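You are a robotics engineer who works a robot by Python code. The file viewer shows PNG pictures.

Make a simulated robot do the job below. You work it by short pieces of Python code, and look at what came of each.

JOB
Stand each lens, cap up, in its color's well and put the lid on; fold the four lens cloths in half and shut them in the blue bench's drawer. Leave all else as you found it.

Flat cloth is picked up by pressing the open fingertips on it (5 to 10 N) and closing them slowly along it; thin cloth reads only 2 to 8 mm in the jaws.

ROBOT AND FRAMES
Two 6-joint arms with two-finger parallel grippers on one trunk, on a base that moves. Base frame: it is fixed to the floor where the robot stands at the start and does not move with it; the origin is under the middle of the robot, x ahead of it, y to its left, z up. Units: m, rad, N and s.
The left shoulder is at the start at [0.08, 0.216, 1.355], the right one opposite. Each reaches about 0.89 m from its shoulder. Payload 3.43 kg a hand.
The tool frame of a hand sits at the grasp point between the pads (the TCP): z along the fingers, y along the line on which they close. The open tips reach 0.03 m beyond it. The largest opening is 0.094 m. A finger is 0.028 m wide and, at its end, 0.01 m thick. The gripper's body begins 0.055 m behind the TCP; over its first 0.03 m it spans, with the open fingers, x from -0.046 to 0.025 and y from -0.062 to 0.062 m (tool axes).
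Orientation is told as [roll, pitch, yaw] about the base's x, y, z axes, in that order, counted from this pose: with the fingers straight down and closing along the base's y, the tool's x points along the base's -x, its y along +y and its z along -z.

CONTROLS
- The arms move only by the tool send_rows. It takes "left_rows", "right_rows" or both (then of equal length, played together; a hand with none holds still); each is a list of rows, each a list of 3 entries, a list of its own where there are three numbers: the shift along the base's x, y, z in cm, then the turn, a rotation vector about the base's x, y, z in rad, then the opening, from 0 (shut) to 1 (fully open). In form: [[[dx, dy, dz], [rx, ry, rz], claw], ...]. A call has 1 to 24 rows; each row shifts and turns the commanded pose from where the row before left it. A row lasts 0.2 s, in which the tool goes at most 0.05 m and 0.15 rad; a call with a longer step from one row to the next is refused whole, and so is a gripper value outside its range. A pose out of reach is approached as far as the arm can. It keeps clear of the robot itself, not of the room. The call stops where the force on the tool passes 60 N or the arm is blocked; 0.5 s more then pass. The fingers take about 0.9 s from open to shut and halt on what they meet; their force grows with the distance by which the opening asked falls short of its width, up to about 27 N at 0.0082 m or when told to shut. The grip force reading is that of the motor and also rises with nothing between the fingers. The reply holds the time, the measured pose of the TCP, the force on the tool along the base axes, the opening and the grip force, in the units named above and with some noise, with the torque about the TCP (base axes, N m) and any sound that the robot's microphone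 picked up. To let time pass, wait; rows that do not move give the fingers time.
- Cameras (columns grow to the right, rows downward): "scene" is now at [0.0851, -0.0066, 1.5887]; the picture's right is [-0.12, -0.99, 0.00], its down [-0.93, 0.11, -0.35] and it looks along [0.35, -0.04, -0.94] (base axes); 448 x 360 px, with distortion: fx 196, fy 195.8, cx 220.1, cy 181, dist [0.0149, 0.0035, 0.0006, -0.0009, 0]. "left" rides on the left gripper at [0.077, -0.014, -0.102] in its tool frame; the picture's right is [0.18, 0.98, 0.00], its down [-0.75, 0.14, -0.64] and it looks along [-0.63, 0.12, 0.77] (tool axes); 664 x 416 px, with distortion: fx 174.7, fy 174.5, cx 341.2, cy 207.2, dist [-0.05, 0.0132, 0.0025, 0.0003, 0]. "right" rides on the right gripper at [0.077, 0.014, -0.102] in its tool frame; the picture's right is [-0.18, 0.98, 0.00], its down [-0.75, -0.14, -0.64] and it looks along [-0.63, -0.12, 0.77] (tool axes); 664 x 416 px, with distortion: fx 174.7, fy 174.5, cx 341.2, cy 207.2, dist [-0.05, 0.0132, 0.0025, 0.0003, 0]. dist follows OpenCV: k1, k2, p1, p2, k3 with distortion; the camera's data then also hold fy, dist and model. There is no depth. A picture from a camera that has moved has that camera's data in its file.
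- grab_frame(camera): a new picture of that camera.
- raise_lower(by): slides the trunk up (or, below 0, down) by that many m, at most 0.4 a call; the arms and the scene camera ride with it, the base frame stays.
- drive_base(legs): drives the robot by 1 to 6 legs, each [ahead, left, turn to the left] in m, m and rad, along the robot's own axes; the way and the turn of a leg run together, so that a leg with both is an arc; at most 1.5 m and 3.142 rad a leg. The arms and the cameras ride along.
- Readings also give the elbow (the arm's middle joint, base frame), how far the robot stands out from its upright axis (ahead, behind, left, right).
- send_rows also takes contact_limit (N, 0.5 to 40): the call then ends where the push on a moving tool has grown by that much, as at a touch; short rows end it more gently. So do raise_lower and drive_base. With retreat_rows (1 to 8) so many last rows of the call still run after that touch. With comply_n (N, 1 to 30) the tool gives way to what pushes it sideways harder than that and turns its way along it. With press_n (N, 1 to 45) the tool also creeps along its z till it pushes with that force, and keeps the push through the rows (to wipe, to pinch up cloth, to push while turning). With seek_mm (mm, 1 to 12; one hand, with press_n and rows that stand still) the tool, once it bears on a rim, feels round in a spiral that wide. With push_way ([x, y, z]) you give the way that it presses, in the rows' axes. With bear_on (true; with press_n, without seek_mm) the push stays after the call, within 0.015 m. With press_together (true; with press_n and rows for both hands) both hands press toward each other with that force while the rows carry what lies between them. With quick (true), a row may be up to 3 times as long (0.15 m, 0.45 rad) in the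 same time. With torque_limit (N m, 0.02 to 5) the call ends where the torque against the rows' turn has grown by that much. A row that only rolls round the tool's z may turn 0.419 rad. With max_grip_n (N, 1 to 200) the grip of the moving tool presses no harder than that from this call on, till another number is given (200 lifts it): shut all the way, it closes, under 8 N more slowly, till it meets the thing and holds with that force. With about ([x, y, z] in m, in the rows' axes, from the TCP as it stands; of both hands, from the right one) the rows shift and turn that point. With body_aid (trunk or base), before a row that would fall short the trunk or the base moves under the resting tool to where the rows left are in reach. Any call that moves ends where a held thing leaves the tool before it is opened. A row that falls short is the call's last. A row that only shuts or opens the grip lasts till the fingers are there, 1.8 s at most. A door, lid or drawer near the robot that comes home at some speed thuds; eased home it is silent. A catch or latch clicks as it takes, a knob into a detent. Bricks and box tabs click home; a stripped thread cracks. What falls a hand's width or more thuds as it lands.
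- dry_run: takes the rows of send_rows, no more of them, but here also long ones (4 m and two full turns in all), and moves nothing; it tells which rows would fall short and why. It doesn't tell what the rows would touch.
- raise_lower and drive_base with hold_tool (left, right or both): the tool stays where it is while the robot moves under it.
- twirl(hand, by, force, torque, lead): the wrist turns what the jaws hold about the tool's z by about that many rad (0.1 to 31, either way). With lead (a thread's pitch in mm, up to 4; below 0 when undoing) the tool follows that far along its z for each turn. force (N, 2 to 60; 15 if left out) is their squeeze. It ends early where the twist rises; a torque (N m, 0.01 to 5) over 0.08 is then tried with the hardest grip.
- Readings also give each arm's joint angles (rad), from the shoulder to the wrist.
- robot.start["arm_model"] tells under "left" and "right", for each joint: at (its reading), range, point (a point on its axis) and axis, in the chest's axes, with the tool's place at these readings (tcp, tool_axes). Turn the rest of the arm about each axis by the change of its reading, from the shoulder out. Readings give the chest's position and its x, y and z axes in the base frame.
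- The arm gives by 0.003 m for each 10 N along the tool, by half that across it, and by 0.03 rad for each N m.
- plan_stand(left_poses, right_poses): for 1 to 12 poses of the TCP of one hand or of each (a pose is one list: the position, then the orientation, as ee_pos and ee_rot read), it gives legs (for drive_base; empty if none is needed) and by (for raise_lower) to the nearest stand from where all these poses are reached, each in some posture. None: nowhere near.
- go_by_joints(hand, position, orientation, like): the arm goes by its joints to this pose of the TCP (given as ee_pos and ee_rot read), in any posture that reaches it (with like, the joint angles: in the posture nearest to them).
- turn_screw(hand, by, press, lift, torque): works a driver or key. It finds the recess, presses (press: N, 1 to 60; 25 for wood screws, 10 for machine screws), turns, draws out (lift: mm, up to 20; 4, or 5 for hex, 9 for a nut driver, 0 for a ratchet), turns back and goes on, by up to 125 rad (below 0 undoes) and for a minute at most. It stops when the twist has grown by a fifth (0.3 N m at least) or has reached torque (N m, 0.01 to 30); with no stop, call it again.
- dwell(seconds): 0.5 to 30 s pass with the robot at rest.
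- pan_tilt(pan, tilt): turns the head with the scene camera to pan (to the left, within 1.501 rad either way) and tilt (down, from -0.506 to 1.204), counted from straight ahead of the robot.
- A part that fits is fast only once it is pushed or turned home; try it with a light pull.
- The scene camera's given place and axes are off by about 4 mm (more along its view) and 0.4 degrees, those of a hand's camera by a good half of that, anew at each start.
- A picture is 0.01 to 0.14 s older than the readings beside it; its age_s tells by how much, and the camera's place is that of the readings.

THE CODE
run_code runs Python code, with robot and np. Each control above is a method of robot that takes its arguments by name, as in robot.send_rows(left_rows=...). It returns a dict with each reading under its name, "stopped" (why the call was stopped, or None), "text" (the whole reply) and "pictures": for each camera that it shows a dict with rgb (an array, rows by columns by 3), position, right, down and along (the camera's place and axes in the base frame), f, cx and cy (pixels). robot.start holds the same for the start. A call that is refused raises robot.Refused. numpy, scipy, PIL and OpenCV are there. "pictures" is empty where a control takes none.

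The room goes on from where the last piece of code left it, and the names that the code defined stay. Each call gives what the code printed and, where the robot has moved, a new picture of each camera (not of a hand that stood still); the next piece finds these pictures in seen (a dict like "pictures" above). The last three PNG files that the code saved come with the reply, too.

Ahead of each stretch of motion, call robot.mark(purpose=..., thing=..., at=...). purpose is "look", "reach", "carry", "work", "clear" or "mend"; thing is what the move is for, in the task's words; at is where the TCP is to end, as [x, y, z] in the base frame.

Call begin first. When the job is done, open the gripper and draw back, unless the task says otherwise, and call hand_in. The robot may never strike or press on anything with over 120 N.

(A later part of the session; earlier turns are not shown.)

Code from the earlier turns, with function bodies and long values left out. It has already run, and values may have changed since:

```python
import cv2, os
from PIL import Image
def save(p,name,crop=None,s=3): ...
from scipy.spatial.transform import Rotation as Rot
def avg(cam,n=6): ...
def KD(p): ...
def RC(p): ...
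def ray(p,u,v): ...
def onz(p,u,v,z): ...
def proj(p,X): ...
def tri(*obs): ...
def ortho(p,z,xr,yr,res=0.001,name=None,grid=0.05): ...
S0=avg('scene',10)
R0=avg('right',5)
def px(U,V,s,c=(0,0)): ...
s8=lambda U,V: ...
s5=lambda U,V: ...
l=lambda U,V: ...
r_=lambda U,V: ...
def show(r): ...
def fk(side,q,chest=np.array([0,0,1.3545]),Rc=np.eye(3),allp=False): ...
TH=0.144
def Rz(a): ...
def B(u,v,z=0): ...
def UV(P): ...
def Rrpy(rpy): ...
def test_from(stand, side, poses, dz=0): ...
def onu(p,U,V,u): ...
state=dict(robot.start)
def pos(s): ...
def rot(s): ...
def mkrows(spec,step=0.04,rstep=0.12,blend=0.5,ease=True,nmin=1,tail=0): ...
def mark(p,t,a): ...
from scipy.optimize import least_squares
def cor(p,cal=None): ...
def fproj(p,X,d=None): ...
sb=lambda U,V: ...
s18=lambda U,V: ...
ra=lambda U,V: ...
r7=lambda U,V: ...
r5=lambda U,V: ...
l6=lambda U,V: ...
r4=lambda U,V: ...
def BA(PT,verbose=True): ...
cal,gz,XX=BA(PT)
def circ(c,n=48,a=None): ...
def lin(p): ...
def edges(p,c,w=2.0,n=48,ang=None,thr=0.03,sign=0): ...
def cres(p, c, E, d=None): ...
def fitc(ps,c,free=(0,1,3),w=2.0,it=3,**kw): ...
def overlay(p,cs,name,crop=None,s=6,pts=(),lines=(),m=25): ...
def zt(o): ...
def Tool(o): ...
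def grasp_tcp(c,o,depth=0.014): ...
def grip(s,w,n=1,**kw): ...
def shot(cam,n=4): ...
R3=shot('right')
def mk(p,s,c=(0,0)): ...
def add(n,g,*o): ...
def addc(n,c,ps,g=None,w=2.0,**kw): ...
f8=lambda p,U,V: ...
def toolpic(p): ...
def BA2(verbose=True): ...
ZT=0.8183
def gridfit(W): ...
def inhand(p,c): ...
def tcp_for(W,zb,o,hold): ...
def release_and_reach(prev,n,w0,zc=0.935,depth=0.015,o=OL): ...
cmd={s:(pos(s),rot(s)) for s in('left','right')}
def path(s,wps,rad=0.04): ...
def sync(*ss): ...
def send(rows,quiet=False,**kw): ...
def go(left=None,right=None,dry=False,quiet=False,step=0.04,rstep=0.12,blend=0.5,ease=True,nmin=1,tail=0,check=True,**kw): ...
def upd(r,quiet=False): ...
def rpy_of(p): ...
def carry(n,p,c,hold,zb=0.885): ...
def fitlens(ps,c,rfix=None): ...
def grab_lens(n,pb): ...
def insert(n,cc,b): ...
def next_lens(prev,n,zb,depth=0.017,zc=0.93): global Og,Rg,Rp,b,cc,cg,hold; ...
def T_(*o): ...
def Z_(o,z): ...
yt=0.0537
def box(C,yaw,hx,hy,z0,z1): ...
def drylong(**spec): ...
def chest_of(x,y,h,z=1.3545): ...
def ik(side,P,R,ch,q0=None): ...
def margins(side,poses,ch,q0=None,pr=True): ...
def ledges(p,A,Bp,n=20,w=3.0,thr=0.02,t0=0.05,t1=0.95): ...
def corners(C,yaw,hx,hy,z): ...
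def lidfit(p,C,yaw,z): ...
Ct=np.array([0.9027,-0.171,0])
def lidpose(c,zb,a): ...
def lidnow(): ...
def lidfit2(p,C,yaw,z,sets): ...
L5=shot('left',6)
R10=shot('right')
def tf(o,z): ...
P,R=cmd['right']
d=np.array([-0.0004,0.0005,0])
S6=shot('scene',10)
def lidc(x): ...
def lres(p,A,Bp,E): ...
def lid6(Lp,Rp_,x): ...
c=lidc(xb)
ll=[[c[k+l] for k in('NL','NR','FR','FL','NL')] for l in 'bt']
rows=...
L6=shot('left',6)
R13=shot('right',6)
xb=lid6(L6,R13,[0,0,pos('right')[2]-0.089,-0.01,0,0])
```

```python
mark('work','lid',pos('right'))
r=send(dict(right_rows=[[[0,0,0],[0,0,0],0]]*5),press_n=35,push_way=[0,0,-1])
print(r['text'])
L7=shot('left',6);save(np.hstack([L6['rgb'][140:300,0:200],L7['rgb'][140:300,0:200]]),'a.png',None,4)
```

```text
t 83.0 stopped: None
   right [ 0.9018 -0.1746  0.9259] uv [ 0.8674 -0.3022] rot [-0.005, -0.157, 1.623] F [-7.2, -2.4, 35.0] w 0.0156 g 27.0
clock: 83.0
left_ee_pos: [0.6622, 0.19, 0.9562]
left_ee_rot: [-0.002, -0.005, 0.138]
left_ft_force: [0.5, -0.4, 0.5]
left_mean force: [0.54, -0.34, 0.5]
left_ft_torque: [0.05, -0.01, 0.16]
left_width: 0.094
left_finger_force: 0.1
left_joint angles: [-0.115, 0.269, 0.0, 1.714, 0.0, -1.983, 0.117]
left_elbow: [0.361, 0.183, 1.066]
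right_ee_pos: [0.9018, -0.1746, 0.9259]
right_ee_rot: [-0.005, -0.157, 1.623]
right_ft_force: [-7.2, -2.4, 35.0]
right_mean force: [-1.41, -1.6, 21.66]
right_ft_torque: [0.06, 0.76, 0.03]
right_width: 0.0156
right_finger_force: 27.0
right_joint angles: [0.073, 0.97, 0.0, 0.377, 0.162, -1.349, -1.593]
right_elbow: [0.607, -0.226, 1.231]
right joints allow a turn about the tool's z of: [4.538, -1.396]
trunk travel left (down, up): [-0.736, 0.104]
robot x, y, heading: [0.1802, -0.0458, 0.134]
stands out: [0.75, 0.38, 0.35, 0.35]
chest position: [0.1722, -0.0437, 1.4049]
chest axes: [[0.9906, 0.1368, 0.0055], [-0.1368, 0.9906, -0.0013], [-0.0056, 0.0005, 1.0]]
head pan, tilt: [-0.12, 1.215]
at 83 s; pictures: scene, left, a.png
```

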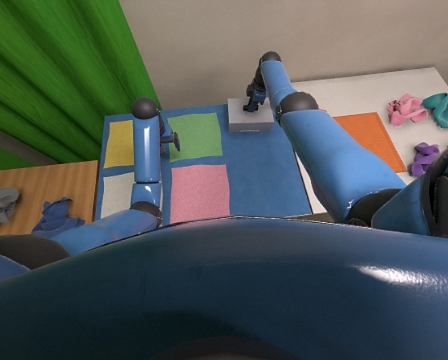

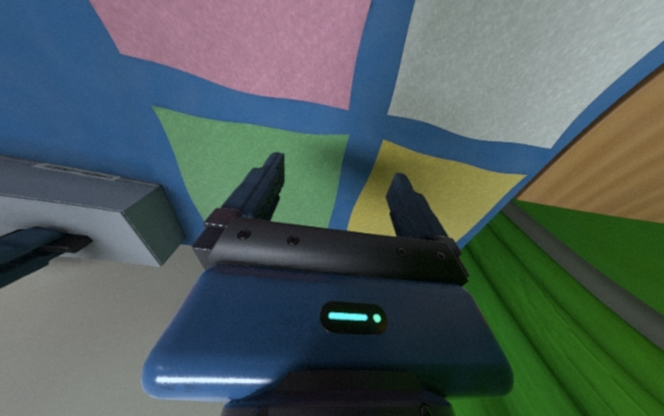

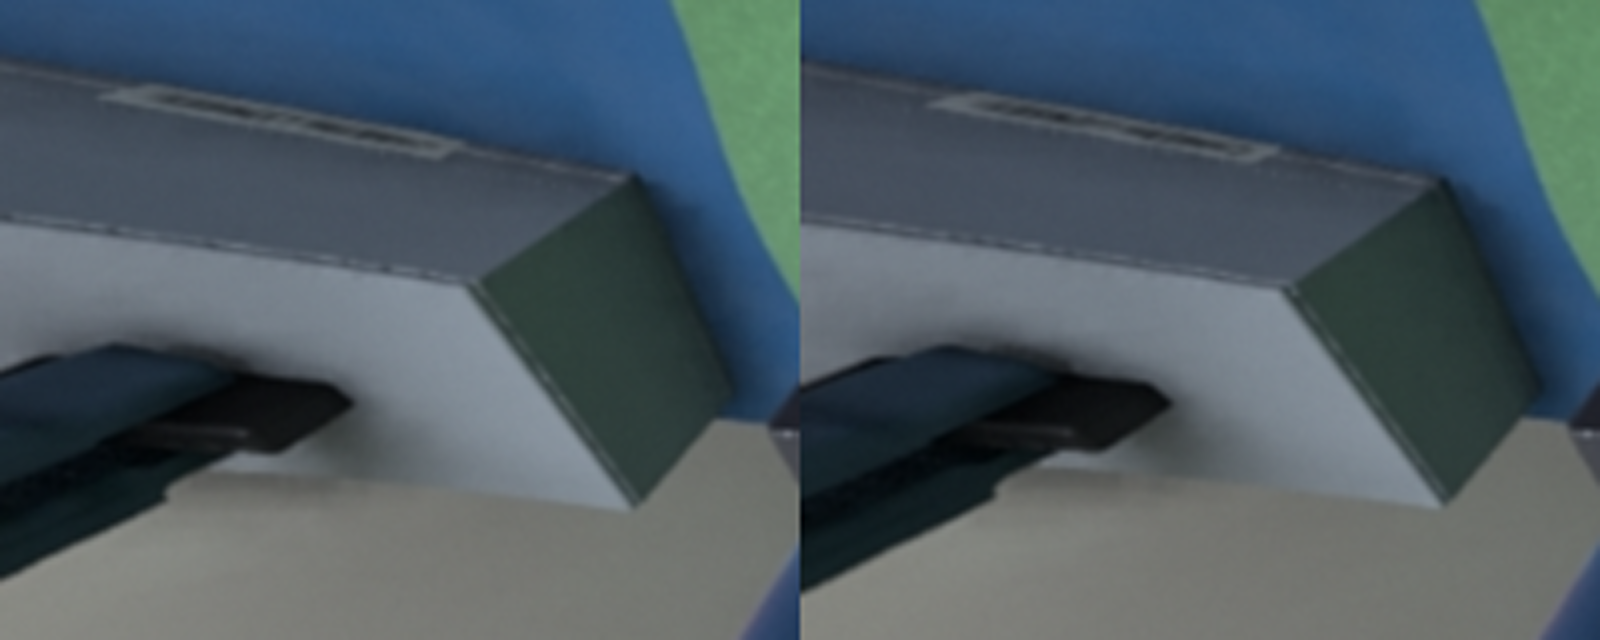

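```python
r=robot.grab_frame(camera='scene');print(r['text'])
for n in('pinkNR','pinkFR','pinkFL','greenNR','greenNL','greenFR','greenFL','whiteFL','whiteFR','yelNL','yelNR','yelFR','yelFL','hR','hL','tabNR'): print(n,UV(XX[n]))
print('pinkNL',UV(Z_(sb(675,925),0.82)),'whiteNL',UV(Z_(sb(114,1083),0.82)),'tabNL',UV(Z_(sb(73,1143),ZT)),'tabFL',UV(Z_(sb(16,187),ZT)))
def orthoUV(p,z,ur,vr,res=0.001,name=None,grid=0.05,marks=()):
    us=np.arange(ur[1],ur[0],-res);vs=np.arange(vr[1],vr[0],-res);V,U=np.meshgrid(vs,us)
    P=np.stack([U,V,np.full_like(U,z)],-1).reshape(-1,3)@Rz(TH).T
    uv=fproj(p,P);c=(P-p['position'])@RC(p).T;uv[(c[:,2]<0.02)|(np.hypot(c[:,0],c[:,1])>2.6*c[:,2])]=-10
    im=cv2.remap(p['rgb'],uv[:,0].reshape(U.shape).astype(np.float32),uv[:,1].reshape(U.shape).astype(np.float32),cv2.INTER_CUBIC);raw=im.copy()
    if name:
        ov=im.copy();gu=np.arange(np.ceil(ur[0]/grid)*grid,ur[1],grid);gv=np.arange(np.ceil(vr[0]/grid)*grid,vr[1],grid)
        for g in gu: r=int(round((ur[1]-g)/res));cv2.line(ov,(0,r),(im.shape[1],r),(255,255,255),1)
        for g in gv: c=int(round((vr[1]-g)/res));cv2.line(ov,(c,0),(c,im.shape[0]),(255,255,255),1)
        im=cv2.addWeighted(im,0.75,ov,0.25,0)
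        for g in gu: cv2.putText(im,'%.2f'%g,(0,int(round((ur[1]-g)/res))),0,0.45,(255,255,0),1)
        for g in gv: cv2.putText(im,'%.2f'%g,(int(round((vr[1]-g)/res))-15,12),0,0.4,(255,255,0),1)
        for m in marks: cv2.drawMarker(im,(int(round((vr[1]-m[1])/res)),int(round((ur[1]-m[0])/res))),(255,0,0),0,12,1)
        Image.fromarray(im).save(name)
    return raw
orthoUV(S0,0.82,(0.0,1.05),(-0.7,0.9),0.00115,'a.png');
save(R0,'b.png',(100,60,664,300),2.8)
```

```text
taken
pinkNR [ 0.383  -0.1354  0.8198]
pinkFR [ 0.635  -0.1514  0.8191]
pinkFL [0.647  0.0982 0.8197]
greenNR [ 0.682  -0.1452  0.8204]
greenNL [0.6763 0.1045 0.8199]
greenFR [ 0.9327 -0.1433  0.8198]
greenFL [0.9288 0.1058 0.8199]
whiteFL [0.6387 0.3976 0.8199]
whiteFR [0.6436 0.1475 0.8198]
yelNL [0.6829 0.4013 0.8199]
yelNR [0.6743 0.1515 0.8197]
yelFR [0.9293 0.1418 0.8196]
yelFL [0.9323 0.389  0.8204]
hR [ 0.3252 -0.2148  0.7377]
hL [ 0.3269 -0.0868  0.7377]
tabNR [ 0.3643 -0.4791  0.8178]
pinkNL [0.3956 0.1132 0.82  ] whiteNL [0.386  0.3936 0.82  ] tabNL [0.3613 0.415  0.8183] tabFL [0.9786 0.4183 0.8183]
at 83 s; pictures: a.png, b.png
```

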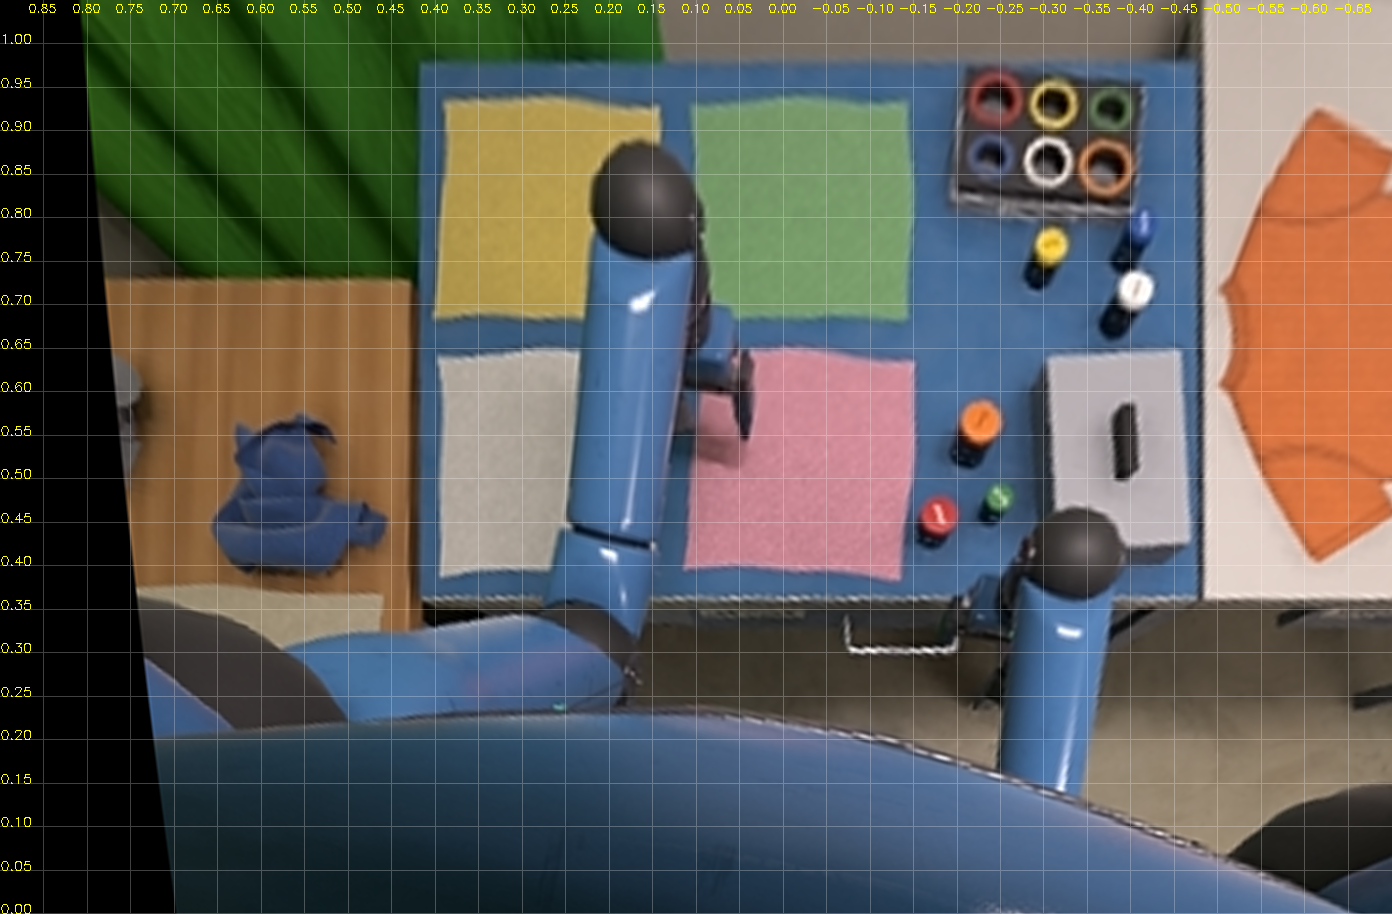

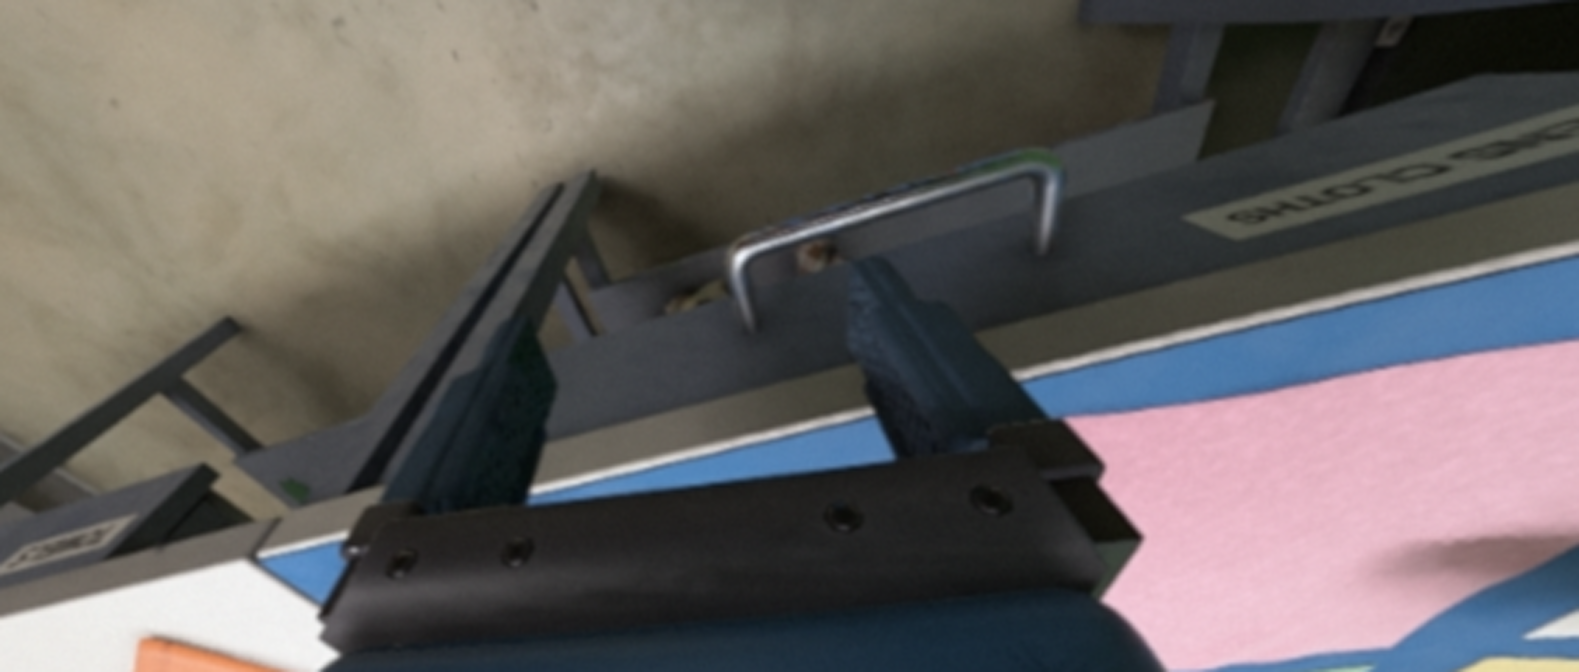

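```python
r=upd(robot.dwell(seconds=0.5));print(r['chest position'])
save(R13,'a.png',(400,150,664,360),5)
```

```text
t 83.6 stopped: None
   right [ 0.9019 -0.1746  0.9259] uv [ 0.8675 -0.3022] rot [-0.004, -0.157, 1.623] F [-7.4, -2.5, 34.7] w 0.0156 g 26.8
[0.1723, -0.0438, 1.4047]
at 84 s; pictures: scene, a.png
```

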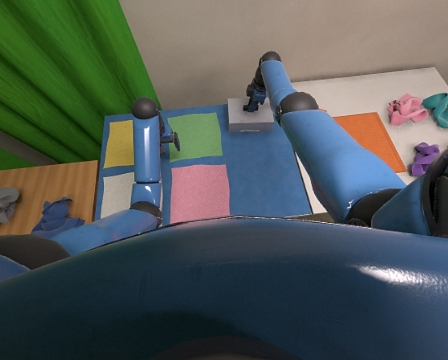

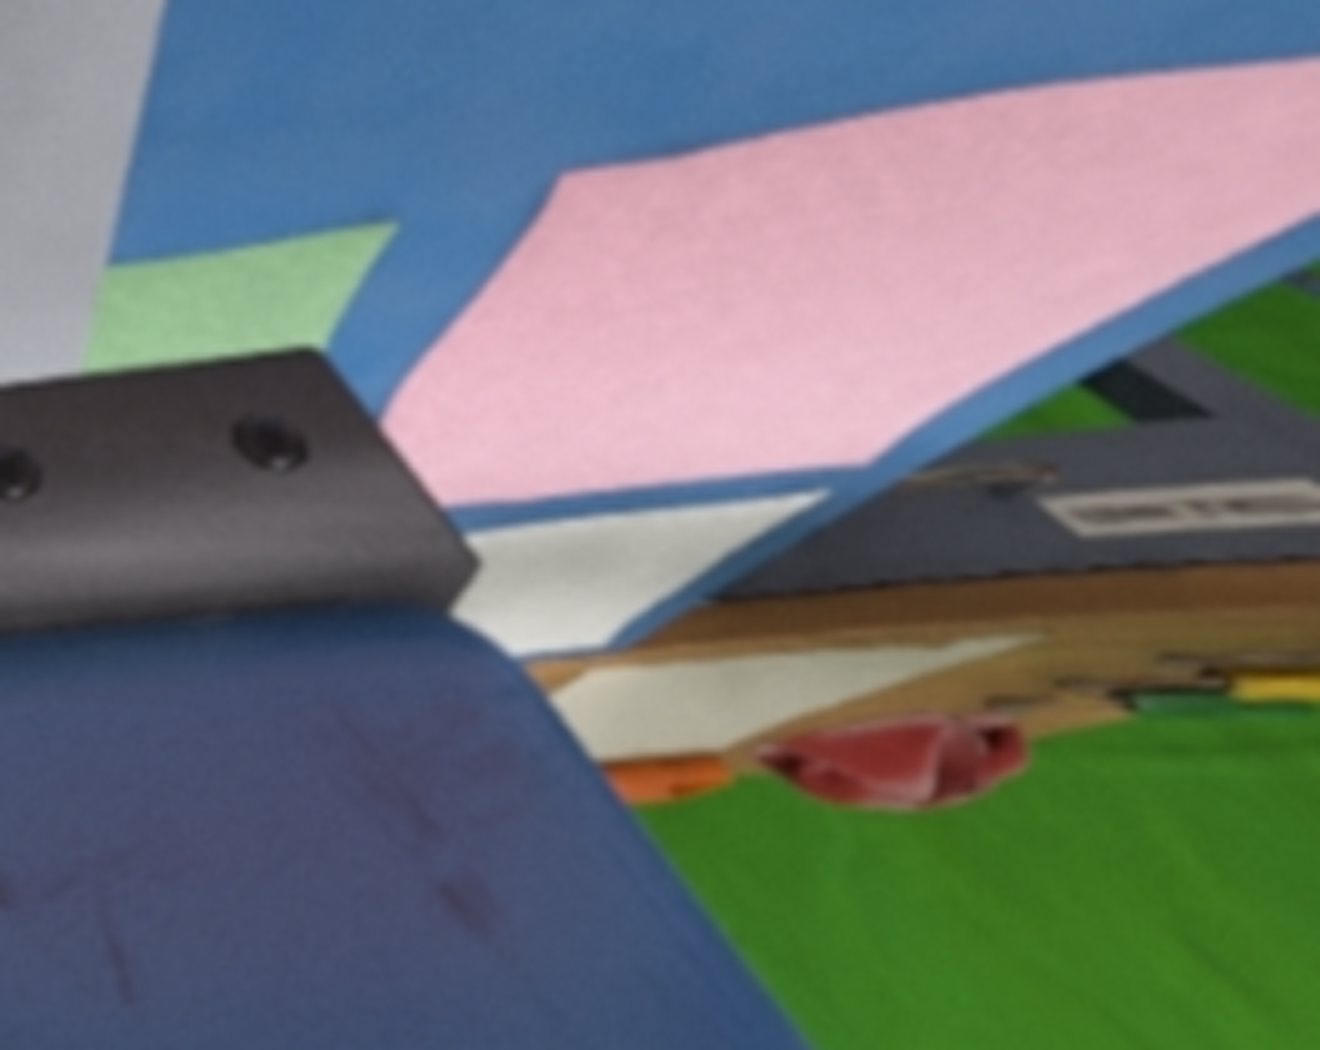

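```python
mark('clear','lid',pos('right')+[0,0,0.05])
r=send(dict(right_rows=[[[0,0,0.4],[0,0,0],0],[[0,0,0.4],[0,0,0],0],[[0,0,0.2],[0,0,0],0]]));print(r['chest position'])
if r['right_ft_force'][2]<14:
    r=send(dict(right_rows=[[[0,0,0.2],[0,0,0],0.25],[[0,0,0.2],[0,0,0],0.4],[[0,0,0.2],[0,0,0],0.42],[[0,0,0.6],[0,0,0],0.42],[[0,0,1.5],[0,0,0],0.42],[[0,0,1.5],[0,0,0],0.42]]))
    sync();L7=shot('left',6);save(np.hstack([L6['rgb'][140:300,0:200],L7['rgb'][140:300,0:200]]),'a.png',None,4)
```

```text
t 84.4 stopped: None
   right [ 0.9038 -0.1743  0.9259] uv [ 0.8694 -0.3022] rot [-0.004, -0.15, 1.623] F [1.7, -0.5, 14.0] w 0.0156 g 26.9
[0.1778, -0.0439, 1.4045]
at 84 s; pictures: scene, left
```

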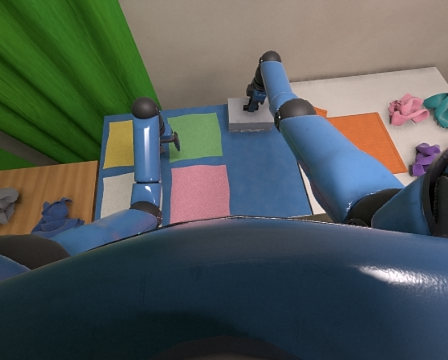

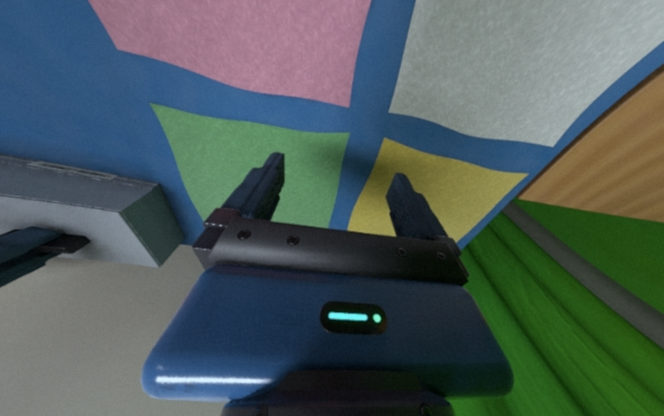

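```python
r=send(dict(right_rows=[[[-0.08,0,0.35],[0,0,0],0],[[-0.07,0,0.2],[0,0,0],0],[[0,0,0.0],[0,0,0],0.4],[[0,0,0.0],[0,0,0],0.42],[[0,0,0.1],[0,0,0],0.42],[[0,0,0.1],[0,0,0],0.42],[[0,0,1.0],[0,0,0],0.42],[[0,0,2],[0,0,0],0.42],[[0,0,1.0],[0,0,0],0.42]]))
sync();L7=shot('left',6);save(np.hstack([L6['rgb'][140:300,0:200],L7['rgb'][140:300,0:200]]),'a.png',None,4)
S7=shot('scene',8);save(S7,'b.png',(215,80,290,140),12)
```

```text
t 87.0 stopped: None
   right [ 0.8994 -0.1743  0.9631] uv [ 0.8651 -0.3016] rot [0.0, -0.15, 1.623] F [2.1, 0.0, -1.9] w 0.0398 g 0.0
at 87 s; pictures: scene, right, a.png, b.png
```

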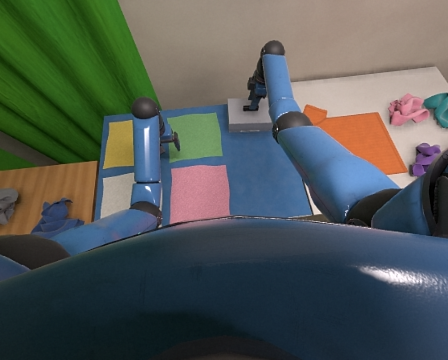

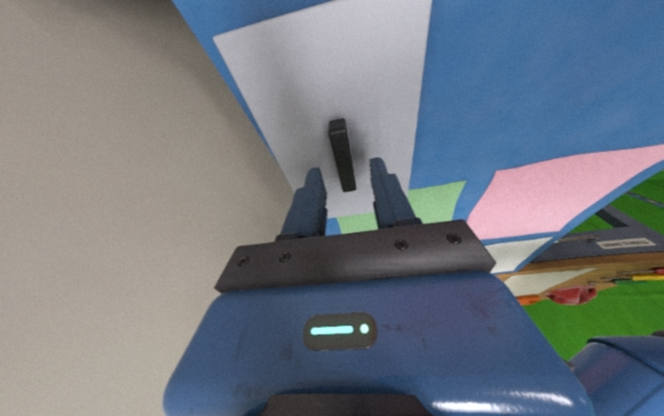

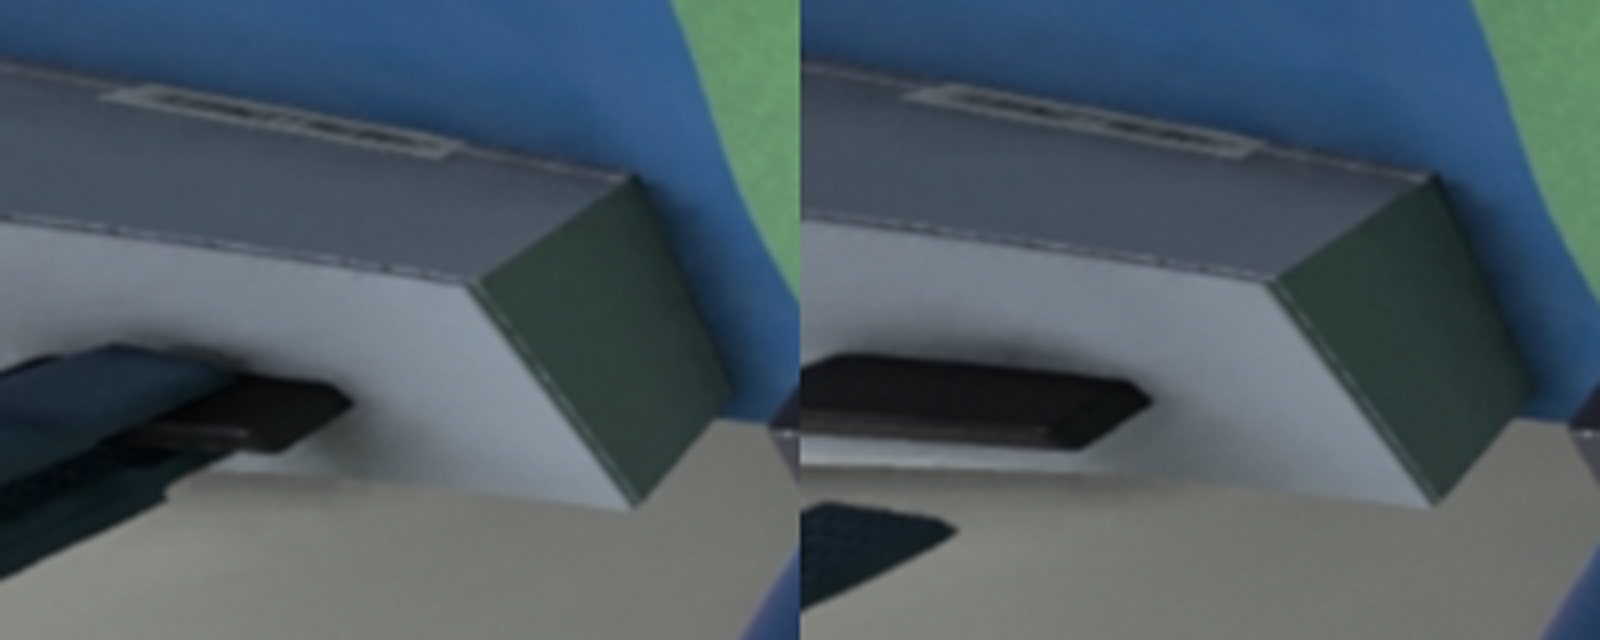

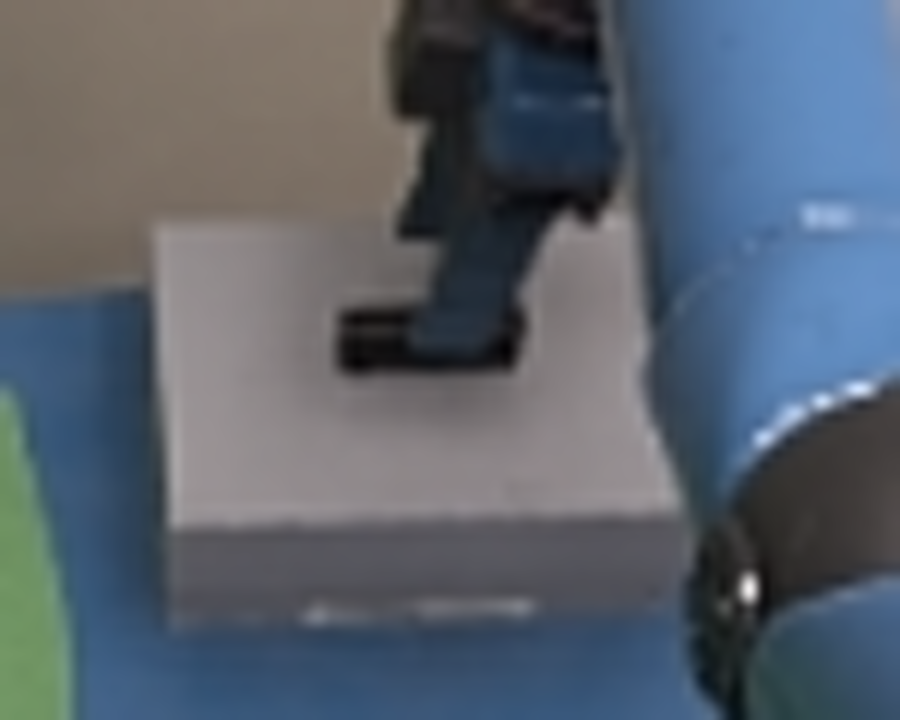

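```python
SHOW=['left','right']
ORt=Rz(TH+np.pi/2);OLf=Rz(TH-np.pi/2);VAX=B(0,1,0);UAX=B(1,0,0)
def tiltv(R,a): return Rot.from_rotvec(-a*VAX).as_matrix()@R   # a>0: fingers point forward (+u)
def here():
    c=np.array(state['chest position']);ax=np.array(state['chest axes']);return c,np.arctan2(ax[0][1],ax[0][0])
def dry_from(u,v,zc,dh=0,**spec):
    c,h=here();s=B(u,v,zc);Rr=Rz(h-TH-dh)
    sp={k:[(c+Rr@(np.array(w[0])-s),Rr@w[1],0.04) for w in ws] for k,ws in spec.items()}
    rows={}
    for sd,w in sp.items():
        Ps,Rs,Cs=path(sd,w)
        rows[sd+'_rows']=[[list((Ps[i+1]-Ps[i])*100),list(Rot.from_matrix(Rs[i+1]@Rs[i].T).as_rotvec()),float(Cs[i+1])] for i in range(len(Ps)-1)]
    t=robot.dry_run(**rows)['text'];return '\n'.join(l[:170] for l in t.split('\n'))
def two(seq,hw=0.10):
    return dict(left=[(B(u,v+hw,z),tiltv(OLf,a)) for u,v,z,a in seq],right=[(B(u,v-hw,z),tiltv(ORt,a)) for u,v,z,a in seq])
OH=tiltv(ORt,0.45);HB=B(0.326,-0.151,0.738)
for (u,v,zc) in((-0.02,0.05,1.405),(-0.02,0.08,1.405),(-0.02,0.05,1.45)):
    print('stand',u,v,zc)
    g=HB-0.015*zt(OH)
    print(' drawer',dry_from(u,v,zc,right=[(B(0.5,-0.16,0.93),ORt),(g+[0,0,0.12],OH),(g,OH),(g-0.12*UAX,OH),(g-0.23*UAX,OH),(g-0.23*UAX+[0,0,0.1],OH)]))
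    for nm,vc,vp in(('pink',-0.02,-0.02),('white',0.272,-0.02),('pinkR',-0.02,-0.27)):
        seq=[(0.515,vc,0.89,0),(0.515,vc,0.85,0),(0.50,vc,0.96,0),(0.42,(vc+vp)/2,0.96,0),(0.31,vp,0.96,0),(0.30,vp,0.84,0),(0.2,vp,0.745,0),(0.2,vp,0.87,0)]
        print(' ',nm,dry_from(u,v,zc,**two(seq)))
```

```text
stand -0.02 0.05 1.405
 drawer right hand would fall short: row 5, 6 (row 5: the arm can't take that pose from this posture; short by 0.067 m and 0.0 rad; no clear posture reaches the last pose from he
  pink left hand would fall short: row 4, 5 (row 4: joint 5 at its end (1 is at the shoulder); short by 0.02 m and 0.0 rad; another posture of the arm reaches the last pose; wit
right hand would fall short: row 4, 5 (row 4: joint 5 at its end (1 is at the shoulder); short by 0.059 m and 0.0 rad; another posture of the arm reaches the last pose; w
  white left hand would fall short: row 4, 5 (row 4: joint 5 at its end (1 is at the shoulder); short by 0.115 m and 0.0 rad; another posture of the arm reaches the last pose; wi
right hand would fall short: row 4, 5 (row 4: joint 5 at its end (1 is at the shoulder); short by 0.011 m and 0.0 rad; another posture of the arm reaches the last pose; w
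  pinkR left hand would fall short: row 5, 6, 7, 8 (row 5: the arm would meet the other arm; short by 0.066 m and 0.0 rad; no clear posture reaches the last pose from here; it do
right hand would fall short: row 4, 5, 7, 8 (row 4: joint 5 at its end (1 is at the shoulder); short by 0.112 m and 0.0 rad; no clear posture reaches the last pose from h
stand -0.02 0.08 1.405
 drawer right hand would fall short: row 4, 5, 6 (row 4: the arm would meet the robot's body; short by 0.016 m and 0.0 rad; another posture of the arm reaches the last pose; with
  pink left hand would fall short: row 5 (row 5: joint 5 at its end (1 is at the shoulder); short by 0.111 m and 0.0 rad; another posture of the arm reaches the last pose; with 
right hand would fall short: row 4, 5 (row 4: joint 5 at its end (1 is at the shoulder); short by 0.061 m and 0.0 rad; another posture of the arm reaches the last pose; w
  white left hand would fall short: row 4, 5 (row 4: joint 5 at its end (1 is at the shoulder); short by 0.125 m and 0.0 rad; another posture of the arm reaches the last pose; wi
right hand would fall short: row 4, 5 (row 4: joint 5 at its end (1 is at the shoulder); short by 0.032 m and 0.0 rad; another posture of the arm reaches the last pose; w
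  pinkR left hand would fall short: row 5, 6, 7, 8 (row 5: the arm would meet the other arm; short by 0.056 m and 0.0 rad; no clear posture reaches the last pose from here; it do
right hand would fall short: row 4, 5, 8 (row 4: joint 5 at its end (1 is at the shoulder); short by 0.112 m and 0.0 rad; the last pose is in reach with the trunk moved b
stand -0.02 0.05 1.45
 drawer right hand would fall short: row 5, 6 (row 5: the arm can't take that pose from this posture; short by 0.067 m and 0.0 rad; no clear posture reaches the last pose from he
  pink every row is in reach
  white right hand would fall short: row 2 (row 2: the arm is stretched; short by 0.01 m and 0.0 rad; another posture of the arm reaches the last pose; with body_aid the robot lo
  pinkR left hand would fall short: row 5, 6, 7, 8 (row 5: the arm would meet the robot's body; short by 0.03 m and 0.0 rad; no clear posture reaches the last pose from here; it 
right hand would fall short: row 8 (row 8: the arm would meet the robot's body; short by 0.116 m and 0.0 rad; no clear posture reaches the last pose from here; it does wi
at 87 s; pictures: scene
```

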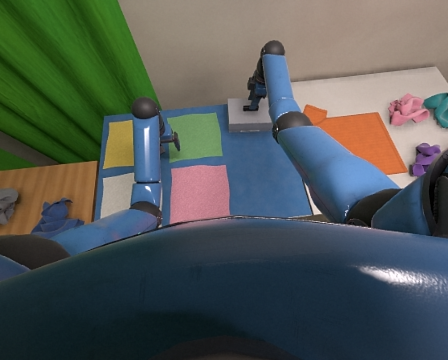

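```python
def hp(du,a,dz=0): R=tiltv(ORt,a);return (HB-du*UAX-0.018*zt(R)+[0,0,dz],R)
for (u,v,zc) in((-0.05,0.0,1.405),(-0.08,0.0,1.405),(-0.11,0.0,1.405),(-0.11,-0.03,1.405),(-0.15,0.0,1.405)):
    print('stand',u,v,zc)
    print(' drawer',dry_from(u,v,zc,right=[(B(0.5,-0.16,0.93),tiltv(ORt,0.1)),hp(0,0.33,0.1),hp(0,0.33),hp(0.1,0.25),hp(0.2,0.1),hp(0.25,0.05),hp(0.28,0.0),hp(0.32,0),hp(0.36,0)]))
for nm,(u,v,zc),vc,vp in(('pinkL',(-0.08,0.0,1.405),-0.02,-0.025),('pinkR',(-0.05,-0.15,1.405),-0.02,-0.275),('whiteL',(-0.02,0.09,1.405),0.272,-0.025),('whiteL',(-0.05,0.1,1.38),0.272,-0.025)):
    seq=[(0.515,vc,0.89,0),(0.515,vc,0.85,0),(0.50,vc,0.955,0.15),(0.42,(vc+vp)/2,0.955,0.3),(0.31,vp,0.95,0.3),(0.30,vp,0.84,0.3),(0.2,vp,0.745,0.3),(0.2,vp,0.87,0.2)]
    print(' ',nm,dry_from(u,v,zc,**two(seq)))
```

```text
stand -0.05 0.0 1.405
 drawer right hand would fall short: row 7, 8, 9 (row 7: the arm would meet the robot's body; short by 0.017 m and 0.035 rad; no clear posture reaches the last pose from here; it
stand -0.08 0.0 1.405
 drawer right hand would fall short: row 8, 9 (row 8: the arm would meet the robot's body; short by 0.024 m and 0.0 rad; no clear posture reaches the last pose from here; it does
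stand -0.11 0.0 1.405
 drawer right hand would fall short: row 9 (row 9: the arm would meet the robot's body; short by 0.034 m and 0.0 rad; no clear posture reaches the last pose from here; it does wi
stand -0.11 -0.03 1.405
 drawer right hand would fall short: row 8, 9 (row 8: the arm would meet the robot's body; short by 0.026 m and 0.0 rad; no clear posture reaches the last pose from here; it does
stand -0.15 0.0 1.405
 drawer every row is in reach
  pinkL every row is in reach
  pinkR left hand would fall short: row 7, 8 (row 7: the arm would meet the robot's body; short by 0.023 m and 0.0 rad; another posture of the arm reaches the last pose; with bod
  whiteL left hand would fall short: row 7, 8 (row 7: the arm would meet the robot's body; short by 0.058 m and 0.0 rad; no clear posture reaches the last pose from here; it does 
  whiteL left hand would fall short: row 7, 8 (row 7: the arm would meet the robot's body; short by 0.023 m and 0.0 rad; another posture of the arm reaches the last pose; with bod
at 87 s; pictures: scene
```

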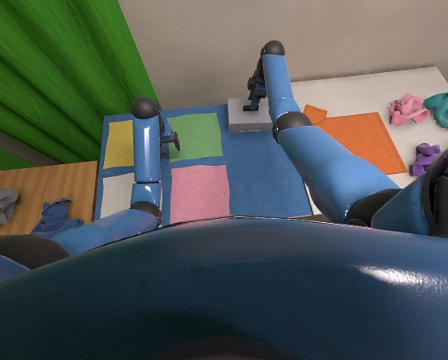

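```python
def drive_to(u,v,dh=0,**kw):
    c,h=here();d=B(u,v,0)-np.r_[c[:2],0];turn=TH+dh-h
    if abs(turn)<0.004: turn=0
    a=Rz(-h-turn/2)@d
    r=upd(robot.drive_base(legs=[[float(a[0]),float(a[1]),float(turn)]],**kw),True);sync();c,h=here();print('base',UV(c),'dh',h-TH,'stopped',r['stopped'],'t',r['clock']);return r
mark('reach','drawer',hp(0,0.33)[0])
drive_to(-0.08,0.0)
w=hp(0,0.33,0.075)
go(right=[(B(0.36,-0.16,0.92),tiltv(ORt,0.25),0.04),(w[0]-0.012*UAX,w[1],0.036)],step=0.04)
R14=shot('right');S8=shot('scene',8)
bar=[[B(0.365,-0.215,0.738),B(0.326,-0.215,0.738),B(0.326,-0.087,0.738),B(0.365,-0.087,0.738)],[B(0.3625,-0.3,ZT),B(0.3625,0.1,ZT)]]
overlay(R14,[],'a.png',(130,0,560,260),3.3,lines=bar)
```

```text
base [-0.0797 -0.0003  1.4047] dh 0.0008104366425625287 stopped None t 89.4
t 92.1 stopped: None
   left [0.4088 0.2258 0.9542] uv [0.437  0.1648] rot [0.0, 0.0, 0.145] F [-0.3, -1.6, 0.8] w 0.094 g 0.1
   right [ 0.327  -0.1054  0.8291] uv [ 0.3085 -0.1512] rot [-0.33, 0.003, 1.716] F [0.7, -0.1, -1.4] w 0.0371 g 0.0
a.png crop (130, 0, 560, 260) s 3.3
at 92 s; pictures: scene, right, left, a.png
```

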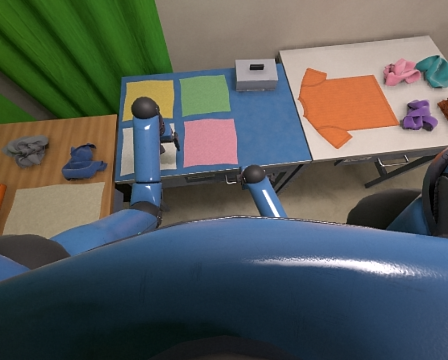

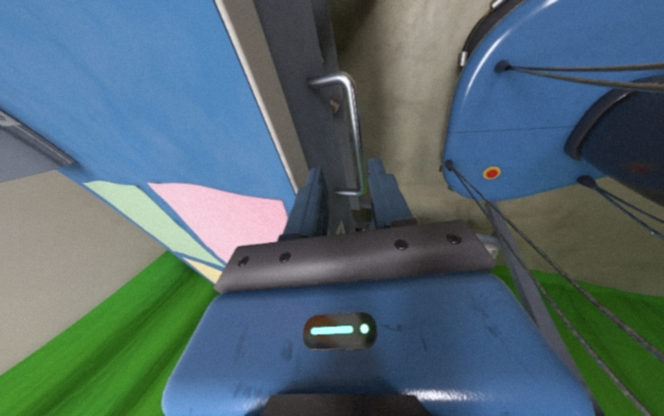

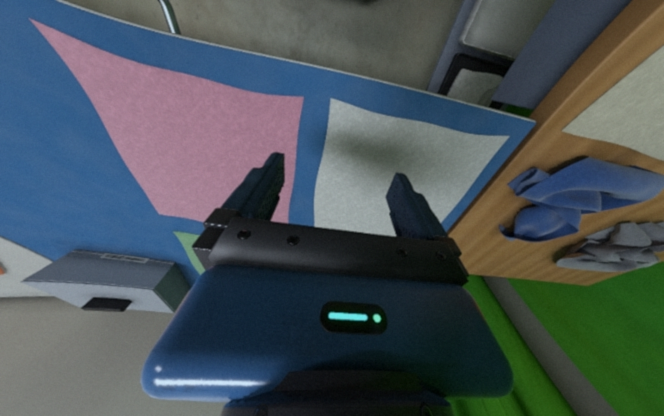

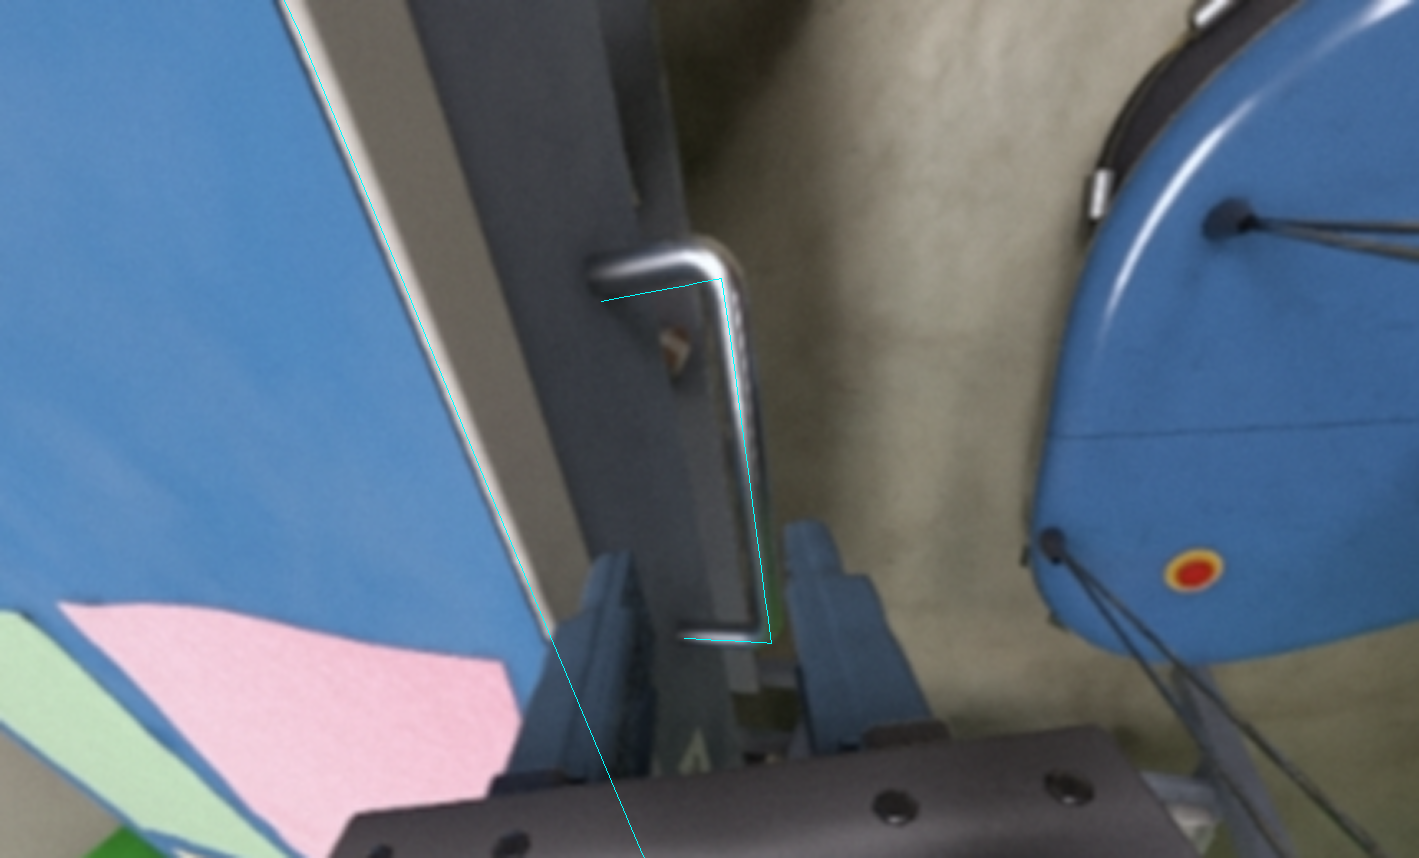

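```python
r14=mk(R14,3.3,(130,0))
for nm,a,b in(('cornerR',(712,266),(342,598)),('cornerL',(765,636),(778,476)),('rootR',(592,274),(354,712)),('rootL',(680,636),(770,600))):
    X,e=T_(r14(*a),r4(*b));print(nm,UV(X),e)
c,h=here()
for nm,o in(('anchor1',r14(1228,218)),('anchor2',r14(1050,543)),('estop',r14(1193,570))):
    print(nm,[np.round(Rz(-h)@(Z_(o,z)-np.r_[c[:2],0]),3) for z in(0.2,0.3)])
save(R14,'a.png',(400,0,664,416),3)
orthoUV(S8,0.82,(0.1,1.05),(-0.6,0.6),0.001,'b.png');
```

```text
cornerR [ 0.3502 -0.2143  0.6736] [0.0006386313935150957, 0.0006386313935151408]
cornerL [ 0.334  -0.0774  0.7215] [0.0005785010289160733, 0.0005785010289160111]
rootR [ 0.3799 -0.221   0.7128] [0.0007466800798307335, 0.0007466800798308107]
rootL [ 0.3762 -0.0749  0.7212] [0.0005472110610247588, 0.0005472110610246928]
anchor1 [array([ 0.125, -0.157,  0.2  ]), array([ 0.156, -0.166,  0.3  ])]
anchor2 [array([0.209, 0.149, 0.2  ]), array([0.228, 0.097, 0.3  ])]
estop [array([0.054, 0.183, 0.2  ]), array([0.094, 0.126, 0.3  ])]
at 92 s; pictures: a.png, b.png
```

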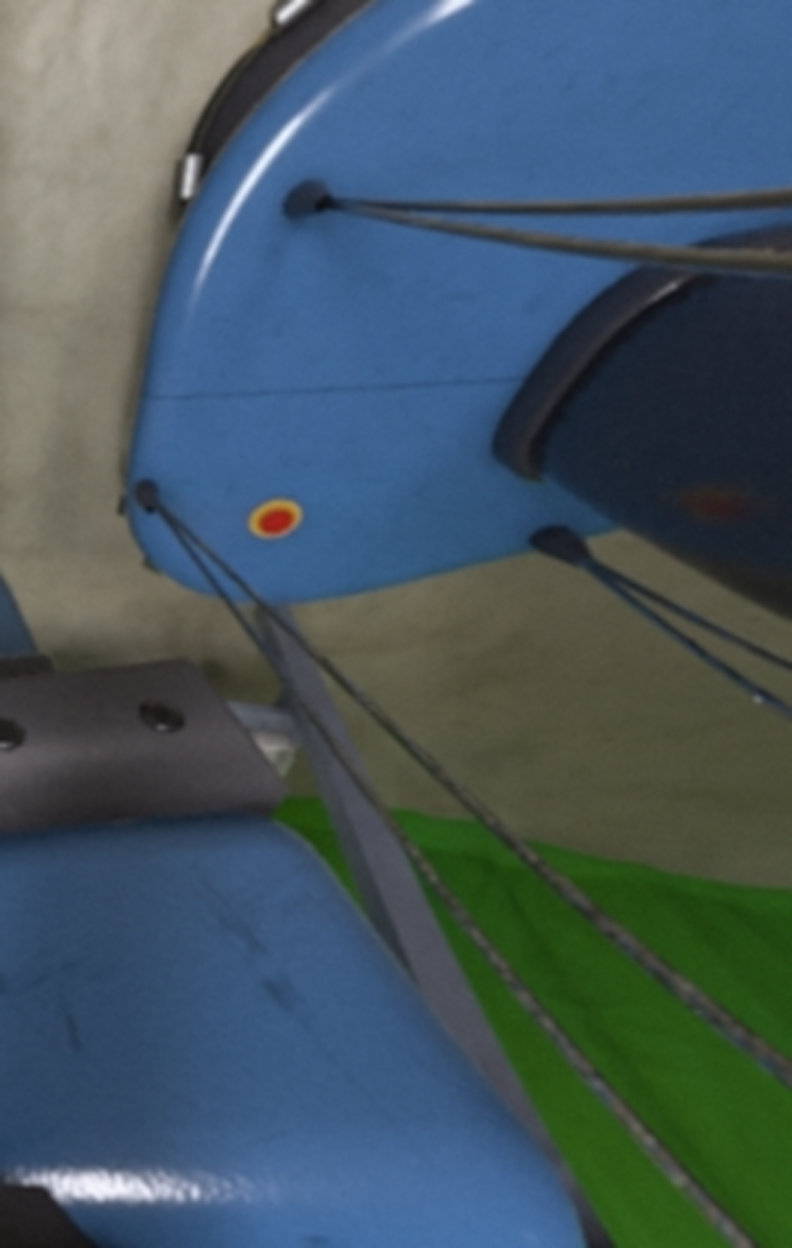

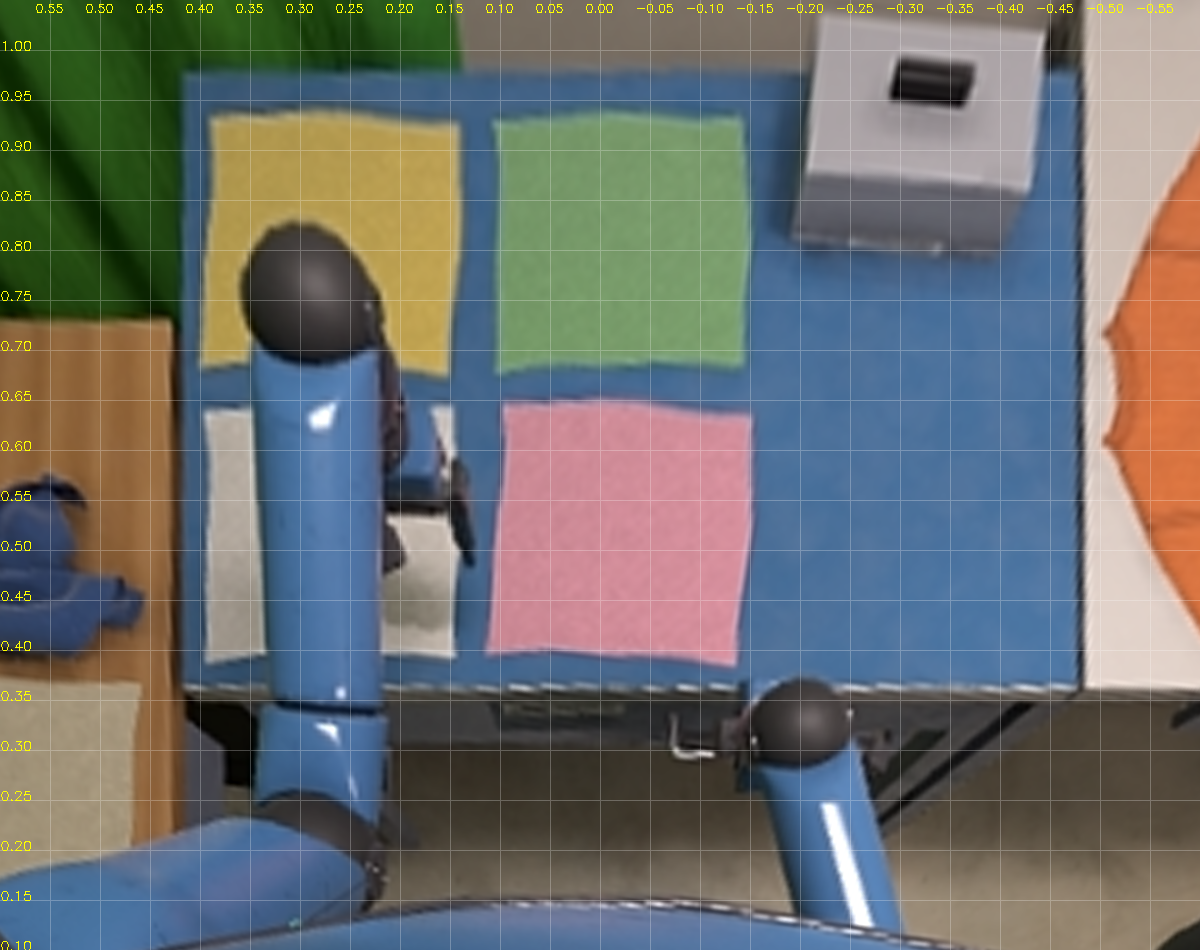

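```python
L8=shot('left',6)
def hm(u,z,v0=-0.218,v1=-0.084): return [[B(0.37,v0,z),B(u,v0,z),B(u,v1,z),B(0.37,v1,z)]]
def tile(p,crop,s,lines):
    overlay(p,[],'t.png',crop,s,lines=lines);return np.array(Image.open('t.png'))
H2=hm(0.326,0.738)+hm(0.334,0.7215)
a=tile(L8,(130,0,230,60),7,H2);b=tile(S0,(205,175,255,205),14,H2);c=tile(R3,(230,0,440,70),6.66,H2)
Image.fromarray(np.vstack([np.hstack([a,b])[:,:1398],c[:,:1398]])).save('a.png');os.remove('t.png')
overlay(R0,[],'b.png',(340,95,500,195),8,lines=H2)
```

```text
t.png crop (130, 0, 230, 60) s 7
t.png crop (205, 175, 255, 205) s 14
t.png crop (230, 0, 440, 70) s 6.66
b.png crop (340, 95, 500, 195) s 8
at 92 s; pictures: a.png, b.png
```

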